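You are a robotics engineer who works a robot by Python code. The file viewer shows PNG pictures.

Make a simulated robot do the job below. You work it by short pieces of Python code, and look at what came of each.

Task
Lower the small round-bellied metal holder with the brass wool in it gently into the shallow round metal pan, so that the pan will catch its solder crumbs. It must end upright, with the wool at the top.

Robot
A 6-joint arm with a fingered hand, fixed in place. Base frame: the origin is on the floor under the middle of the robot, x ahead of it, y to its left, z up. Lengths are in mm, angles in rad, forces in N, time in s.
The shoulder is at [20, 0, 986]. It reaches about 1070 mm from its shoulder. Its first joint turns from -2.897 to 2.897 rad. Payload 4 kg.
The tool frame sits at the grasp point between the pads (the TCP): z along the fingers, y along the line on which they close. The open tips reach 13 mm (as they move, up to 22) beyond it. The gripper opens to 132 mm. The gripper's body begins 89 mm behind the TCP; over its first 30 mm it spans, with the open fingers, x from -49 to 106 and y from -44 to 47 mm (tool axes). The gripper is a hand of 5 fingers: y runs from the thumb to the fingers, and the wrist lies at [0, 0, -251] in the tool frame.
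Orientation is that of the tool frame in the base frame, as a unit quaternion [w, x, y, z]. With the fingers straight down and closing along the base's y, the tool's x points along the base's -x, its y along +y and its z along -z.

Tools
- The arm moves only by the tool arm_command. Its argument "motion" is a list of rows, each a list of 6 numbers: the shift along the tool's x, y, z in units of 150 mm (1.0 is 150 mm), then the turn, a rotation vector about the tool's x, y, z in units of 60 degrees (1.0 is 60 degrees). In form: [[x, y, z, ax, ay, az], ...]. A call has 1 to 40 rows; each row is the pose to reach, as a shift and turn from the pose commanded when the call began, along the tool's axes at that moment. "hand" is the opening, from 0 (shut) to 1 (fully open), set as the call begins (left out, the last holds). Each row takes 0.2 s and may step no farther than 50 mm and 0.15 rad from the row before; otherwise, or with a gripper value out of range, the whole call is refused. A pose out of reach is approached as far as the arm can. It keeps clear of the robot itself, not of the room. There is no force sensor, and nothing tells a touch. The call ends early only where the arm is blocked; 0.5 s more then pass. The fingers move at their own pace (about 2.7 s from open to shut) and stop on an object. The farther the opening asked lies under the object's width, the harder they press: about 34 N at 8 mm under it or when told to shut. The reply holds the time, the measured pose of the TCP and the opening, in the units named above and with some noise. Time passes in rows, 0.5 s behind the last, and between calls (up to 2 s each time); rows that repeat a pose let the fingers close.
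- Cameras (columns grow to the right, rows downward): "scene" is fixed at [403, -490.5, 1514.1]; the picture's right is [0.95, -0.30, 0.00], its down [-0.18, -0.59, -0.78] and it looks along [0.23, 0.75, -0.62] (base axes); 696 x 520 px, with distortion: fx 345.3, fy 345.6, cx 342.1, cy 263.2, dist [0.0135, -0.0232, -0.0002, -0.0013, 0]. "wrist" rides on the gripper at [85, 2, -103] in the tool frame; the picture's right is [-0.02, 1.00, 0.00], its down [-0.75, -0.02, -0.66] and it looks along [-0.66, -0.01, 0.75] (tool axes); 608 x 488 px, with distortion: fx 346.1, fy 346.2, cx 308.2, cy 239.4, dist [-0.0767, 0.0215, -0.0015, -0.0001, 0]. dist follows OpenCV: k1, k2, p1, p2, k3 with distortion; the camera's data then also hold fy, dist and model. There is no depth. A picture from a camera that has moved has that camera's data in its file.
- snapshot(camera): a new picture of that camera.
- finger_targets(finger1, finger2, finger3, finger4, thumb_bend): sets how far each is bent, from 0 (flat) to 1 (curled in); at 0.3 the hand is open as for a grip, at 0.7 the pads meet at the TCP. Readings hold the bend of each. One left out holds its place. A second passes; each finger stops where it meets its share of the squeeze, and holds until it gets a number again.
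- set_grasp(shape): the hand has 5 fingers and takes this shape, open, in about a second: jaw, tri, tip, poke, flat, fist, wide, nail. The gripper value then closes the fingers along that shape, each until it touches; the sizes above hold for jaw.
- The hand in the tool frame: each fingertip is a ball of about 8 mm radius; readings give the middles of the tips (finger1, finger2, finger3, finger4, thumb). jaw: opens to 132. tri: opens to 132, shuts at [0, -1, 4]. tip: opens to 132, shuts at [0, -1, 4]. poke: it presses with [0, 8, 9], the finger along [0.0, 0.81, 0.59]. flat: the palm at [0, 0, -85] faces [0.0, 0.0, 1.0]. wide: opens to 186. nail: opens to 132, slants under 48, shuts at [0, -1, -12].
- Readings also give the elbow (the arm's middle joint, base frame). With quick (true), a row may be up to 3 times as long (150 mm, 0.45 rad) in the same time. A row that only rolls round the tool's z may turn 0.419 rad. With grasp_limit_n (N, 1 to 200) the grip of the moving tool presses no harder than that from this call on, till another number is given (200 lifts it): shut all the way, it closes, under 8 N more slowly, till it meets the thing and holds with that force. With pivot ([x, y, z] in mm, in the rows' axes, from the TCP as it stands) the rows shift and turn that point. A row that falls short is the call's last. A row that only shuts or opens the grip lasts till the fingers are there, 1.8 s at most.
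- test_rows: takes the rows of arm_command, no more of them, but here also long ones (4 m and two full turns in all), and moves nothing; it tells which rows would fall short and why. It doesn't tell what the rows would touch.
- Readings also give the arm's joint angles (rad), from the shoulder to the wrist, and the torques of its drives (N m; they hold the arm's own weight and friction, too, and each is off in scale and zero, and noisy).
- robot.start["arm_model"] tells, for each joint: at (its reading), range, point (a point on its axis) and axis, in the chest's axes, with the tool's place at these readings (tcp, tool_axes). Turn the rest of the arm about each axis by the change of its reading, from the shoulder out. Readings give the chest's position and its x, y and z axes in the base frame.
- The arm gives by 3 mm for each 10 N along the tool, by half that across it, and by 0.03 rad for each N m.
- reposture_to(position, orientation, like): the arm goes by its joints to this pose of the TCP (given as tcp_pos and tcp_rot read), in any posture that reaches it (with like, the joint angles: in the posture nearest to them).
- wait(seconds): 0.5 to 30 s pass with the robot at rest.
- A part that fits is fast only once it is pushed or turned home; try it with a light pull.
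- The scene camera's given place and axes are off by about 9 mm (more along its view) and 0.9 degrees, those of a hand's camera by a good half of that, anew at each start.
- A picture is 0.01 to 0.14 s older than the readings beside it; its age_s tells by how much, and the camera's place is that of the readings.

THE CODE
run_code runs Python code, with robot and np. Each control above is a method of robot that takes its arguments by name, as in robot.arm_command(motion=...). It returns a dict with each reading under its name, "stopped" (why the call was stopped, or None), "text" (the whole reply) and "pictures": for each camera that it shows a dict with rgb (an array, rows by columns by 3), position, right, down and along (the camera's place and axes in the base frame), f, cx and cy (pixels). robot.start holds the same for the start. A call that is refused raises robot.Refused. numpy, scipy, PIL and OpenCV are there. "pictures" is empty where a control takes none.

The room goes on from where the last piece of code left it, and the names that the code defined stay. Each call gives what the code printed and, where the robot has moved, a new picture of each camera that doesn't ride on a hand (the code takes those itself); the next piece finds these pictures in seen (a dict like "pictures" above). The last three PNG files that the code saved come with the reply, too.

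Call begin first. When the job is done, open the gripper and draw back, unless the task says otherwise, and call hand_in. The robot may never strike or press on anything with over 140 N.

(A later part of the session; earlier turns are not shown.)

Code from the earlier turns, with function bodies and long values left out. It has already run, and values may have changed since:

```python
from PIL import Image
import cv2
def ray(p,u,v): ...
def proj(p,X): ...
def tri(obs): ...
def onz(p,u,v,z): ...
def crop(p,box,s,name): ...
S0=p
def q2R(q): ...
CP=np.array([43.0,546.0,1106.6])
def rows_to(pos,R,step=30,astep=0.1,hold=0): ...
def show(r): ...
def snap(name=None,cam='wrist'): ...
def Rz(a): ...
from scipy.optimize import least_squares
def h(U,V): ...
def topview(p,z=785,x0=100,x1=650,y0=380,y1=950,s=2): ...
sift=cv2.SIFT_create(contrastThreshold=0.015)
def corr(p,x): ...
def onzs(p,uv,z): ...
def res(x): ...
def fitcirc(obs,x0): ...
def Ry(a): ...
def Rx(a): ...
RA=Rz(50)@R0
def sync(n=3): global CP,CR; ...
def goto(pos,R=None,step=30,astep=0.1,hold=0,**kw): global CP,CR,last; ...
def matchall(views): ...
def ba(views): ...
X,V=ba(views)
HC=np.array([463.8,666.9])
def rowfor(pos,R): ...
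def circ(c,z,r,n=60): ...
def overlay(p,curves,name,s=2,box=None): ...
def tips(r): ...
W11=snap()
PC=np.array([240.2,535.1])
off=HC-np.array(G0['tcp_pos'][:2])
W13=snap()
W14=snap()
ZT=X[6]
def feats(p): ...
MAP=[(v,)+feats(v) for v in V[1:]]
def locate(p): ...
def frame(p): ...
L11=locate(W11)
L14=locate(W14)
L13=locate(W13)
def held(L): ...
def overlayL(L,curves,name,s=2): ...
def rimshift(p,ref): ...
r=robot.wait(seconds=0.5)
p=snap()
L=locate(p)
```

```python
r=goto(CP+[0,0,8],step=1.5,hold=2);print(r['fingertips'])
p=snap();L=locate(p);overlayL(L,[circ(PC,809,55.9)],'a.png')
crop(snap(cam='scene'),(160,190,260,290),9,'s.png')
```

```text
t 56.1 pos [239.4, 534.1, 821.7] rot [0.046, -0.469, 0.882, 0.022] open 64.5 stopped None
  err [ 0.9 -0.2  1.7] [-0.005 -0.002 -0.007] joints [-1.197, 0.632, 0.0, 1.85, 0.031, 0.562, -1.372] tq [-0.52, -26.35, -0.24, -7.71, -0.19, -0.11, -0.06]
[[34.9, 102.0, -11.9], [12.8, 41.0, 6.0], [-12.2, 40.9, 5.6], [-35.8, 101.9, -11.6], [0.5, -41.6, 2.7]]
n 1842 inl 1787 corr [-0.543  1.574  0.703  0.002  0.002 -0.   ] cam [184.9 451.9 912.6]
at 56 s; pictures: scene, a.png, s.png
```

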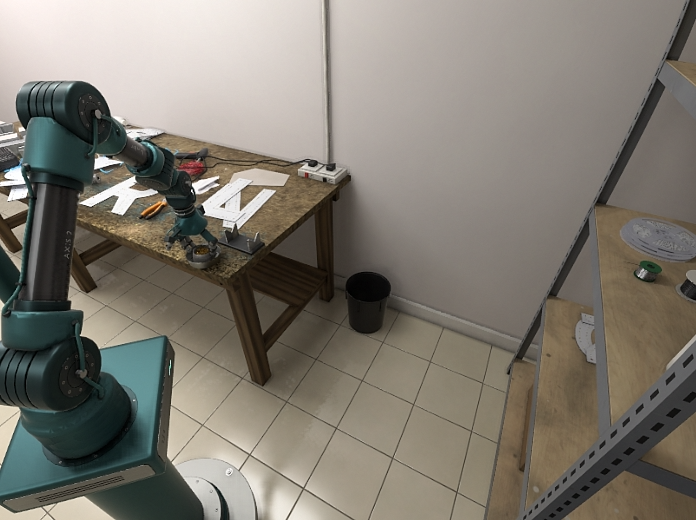

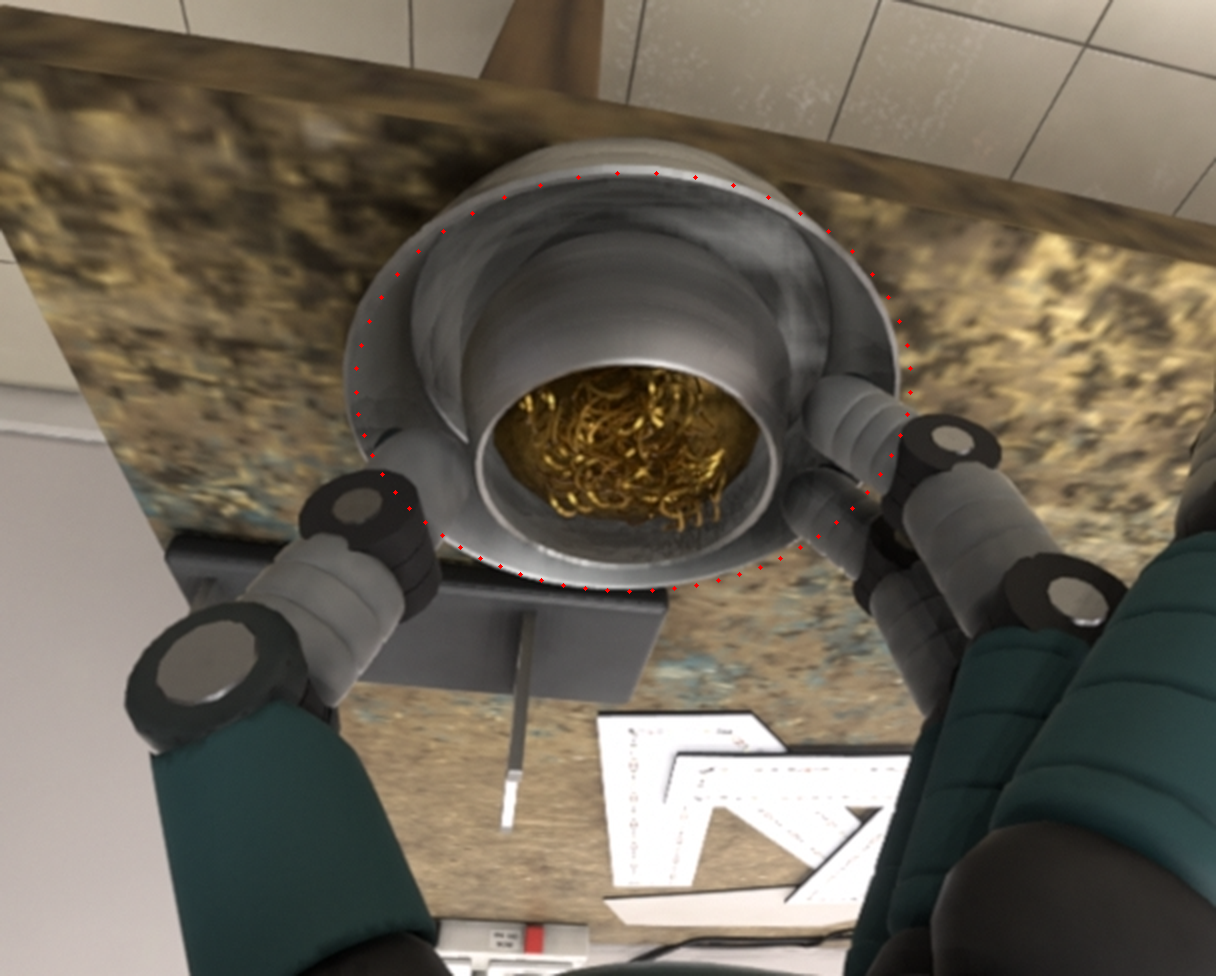

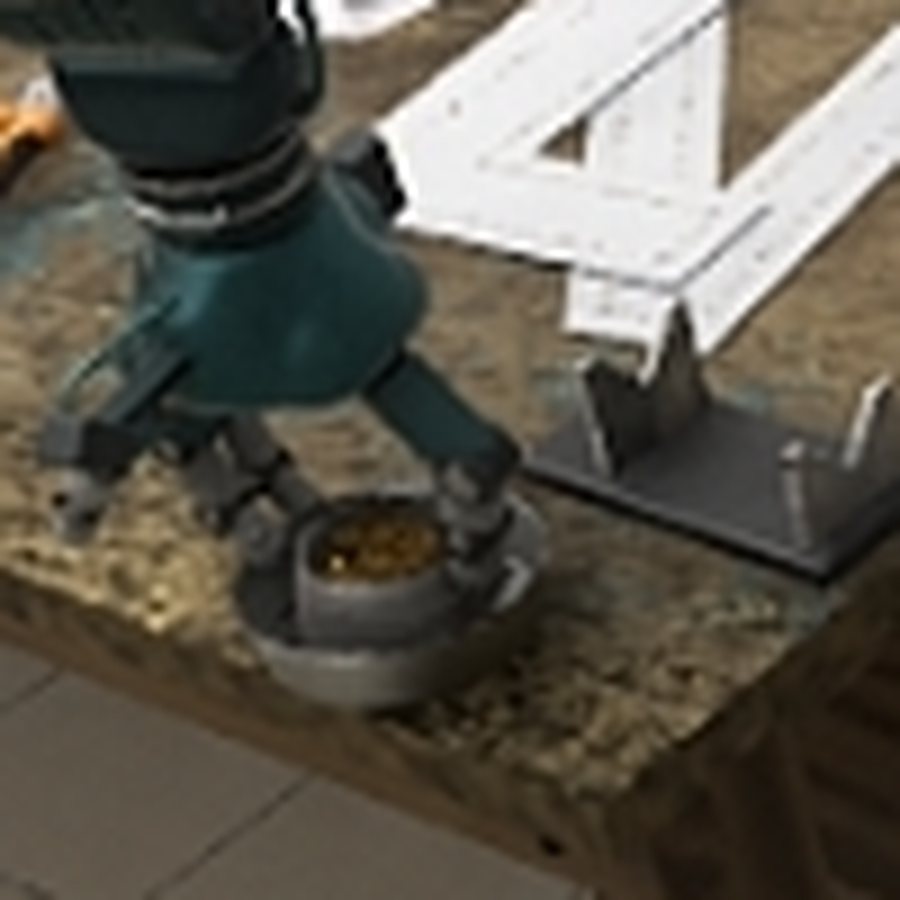

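```python
goto(CP+[0,0,30],step=4)
goto(CP+[0,0,70],step=15,hand=1.0,hold=3)
W16=snap();L16=locate(W16);overlayL(L16,[circ(PC,809,55.9)],'a.png')
goto([235,535,1010],RA,step=25,hold=2)
W17=snap('b.png');L17=locate(W17)
S1=snap(cam='scene')
box=(150,150,350,300)
Image.fromarray(np.vstack([np.array(Image.fromarray(s['rgb']).crop(box).resize((1000,750),Image.LANCZOS)) for s in (S0,S1)])).save('s.png')
```

```text
t 58.1 pos [237.2, 533.7, 852.3] rot [0.046, -0.469, 0.882, 0.022] open 66.0 stopped None
  err [-1.3 -0.6  2.3] [-0.005 -0.002 -0.007] joints [-1.199, 0.585, 0.0, 1.833, 0.033, 0.627, -1.372] tq [0.5, -25.63, 0.0, -7.94, -0.2, -0.02, -0.04]
t 59.8 pos [238.4, 532.2, 921.7] rot [0.046, -0.469, 0.882, 0.022] open 131.3 stopped None
  err [-0.1 -2.1  1.7] [-0.005 -0.002 -0.007] joints [-1.201, 0.49, 0.0, 1.772, 0.038, 0.784, -1.377] tq [0.06, -23.33, -0.4, -9.17, -0.17, -0.04, -0.05]
n 3673 inl 3631 corr [0.565 0.221 0.325 0.    0.001 0.001] cam [ 183.   451.3 1012.8]
t 61.1 pos [234.9, 532.5, 1010.5] rot [0.0, -0.42, 0.908, -0.002] open 131.8 stopped None
  err [-0.1 -2.5  0.5] [-0.004 -0.002 -0.006] joints [-1.189, 0.449, 0.0, 1.56, 0.003, 1.131, -1.25] tq [-0.35, -23.39, 0.12, -10.46, -0.15, 0.03, -0.07]
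n 4092 inl 4043 corr [-0.045  0.106  0.186  0.001  0.001  0.   ] cam [ 177.6  465.4 1111.4]
at 61 s; pictures: scene, a.png, b.png, s.png
```

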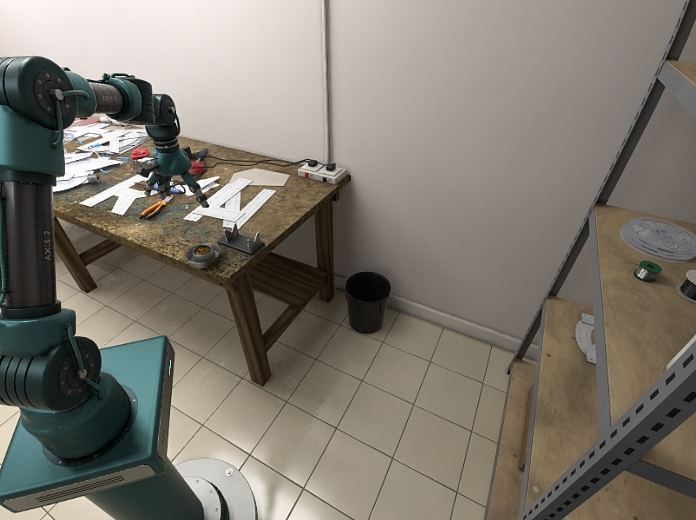

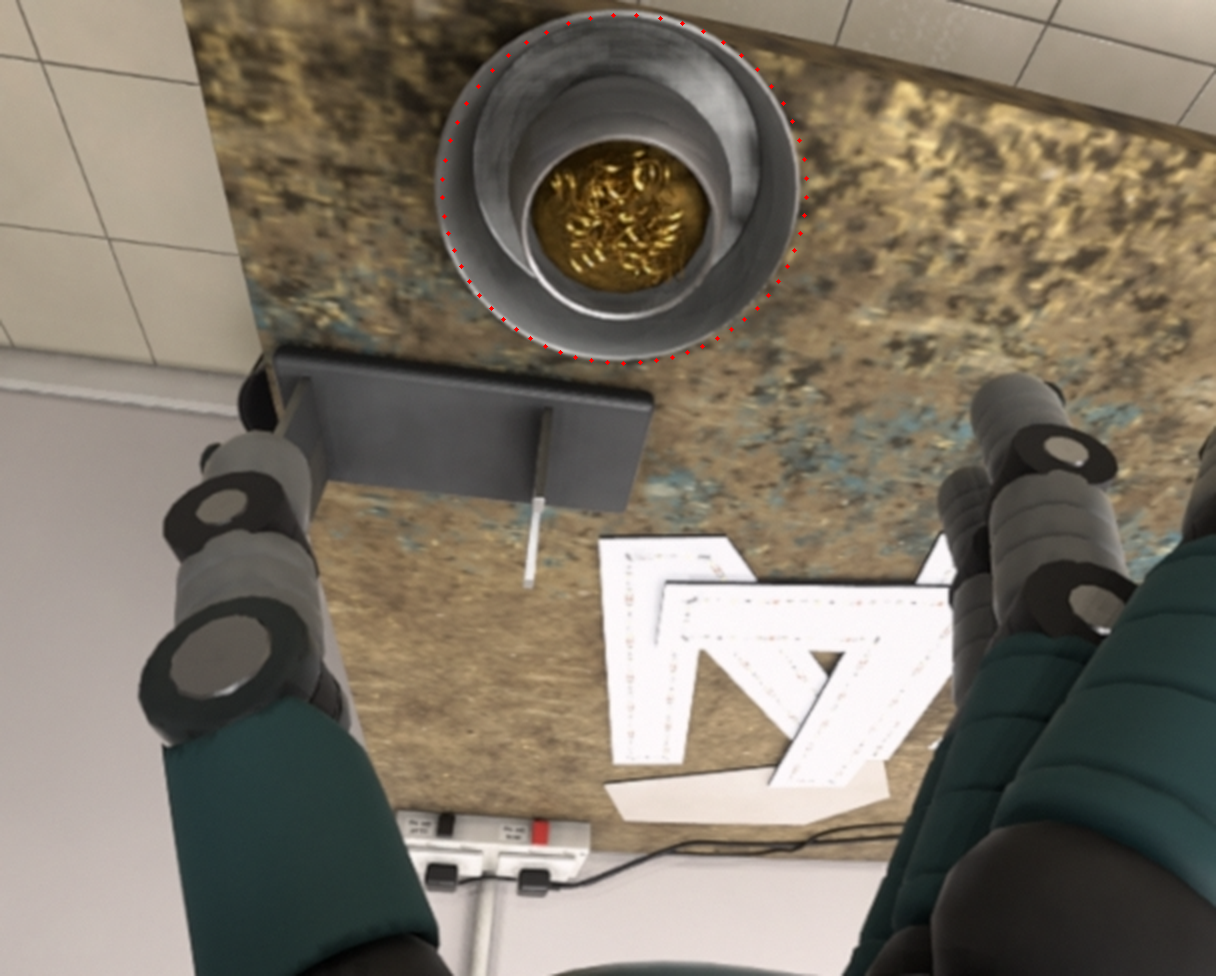

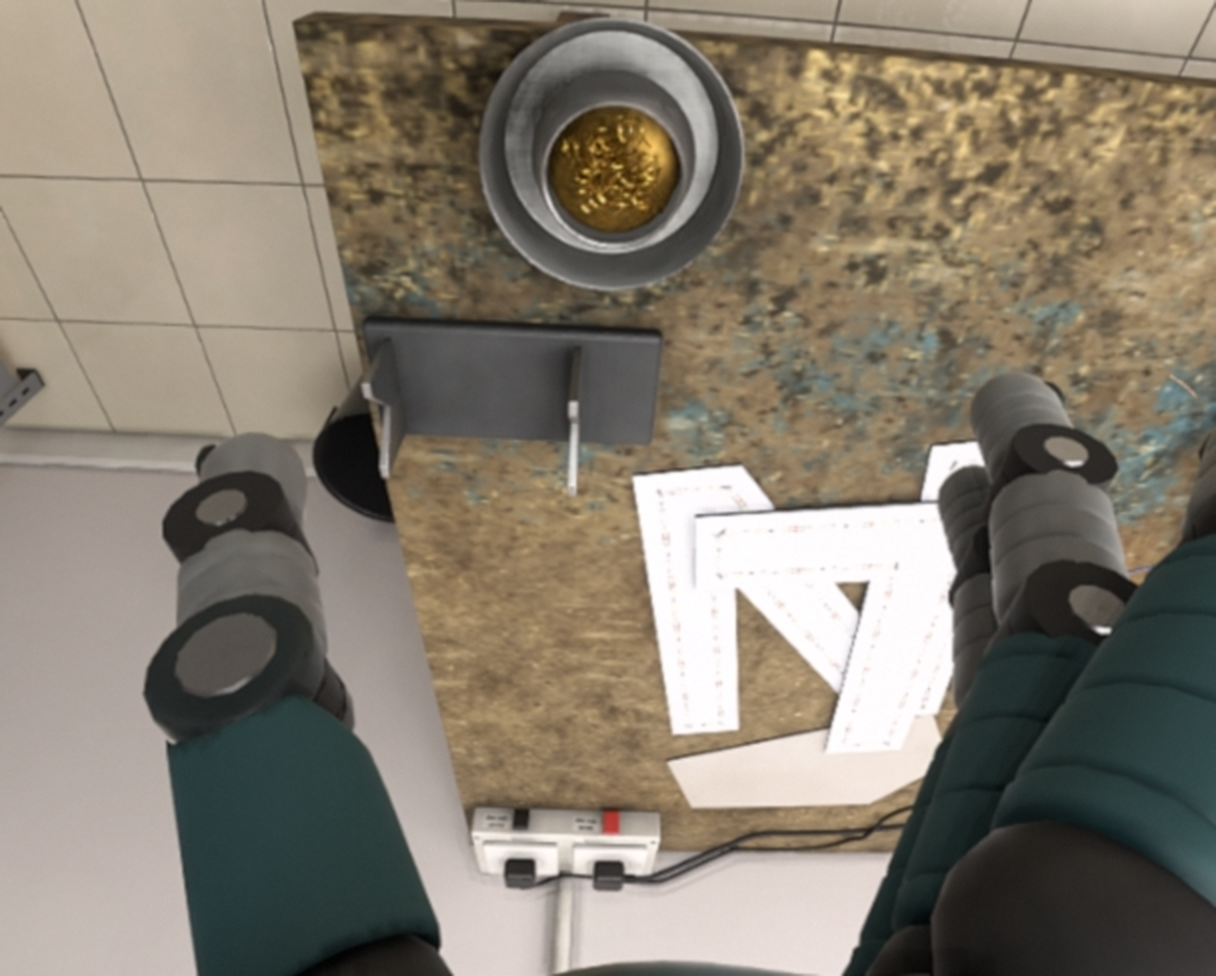

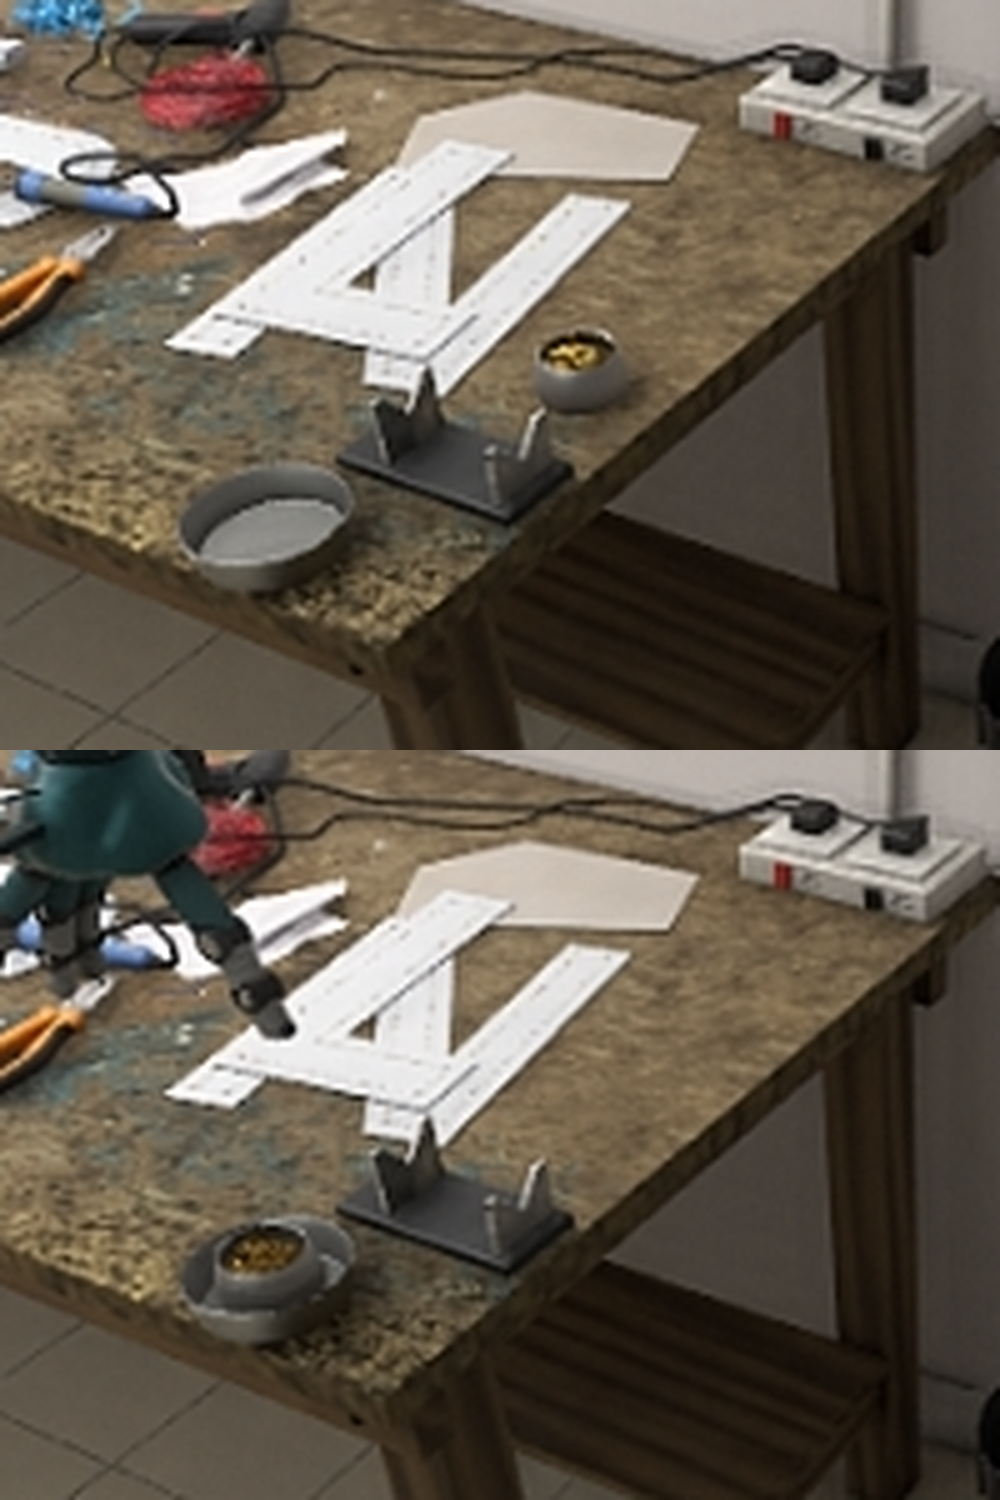

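Request:
hand_in()

```text
Handed in.
```

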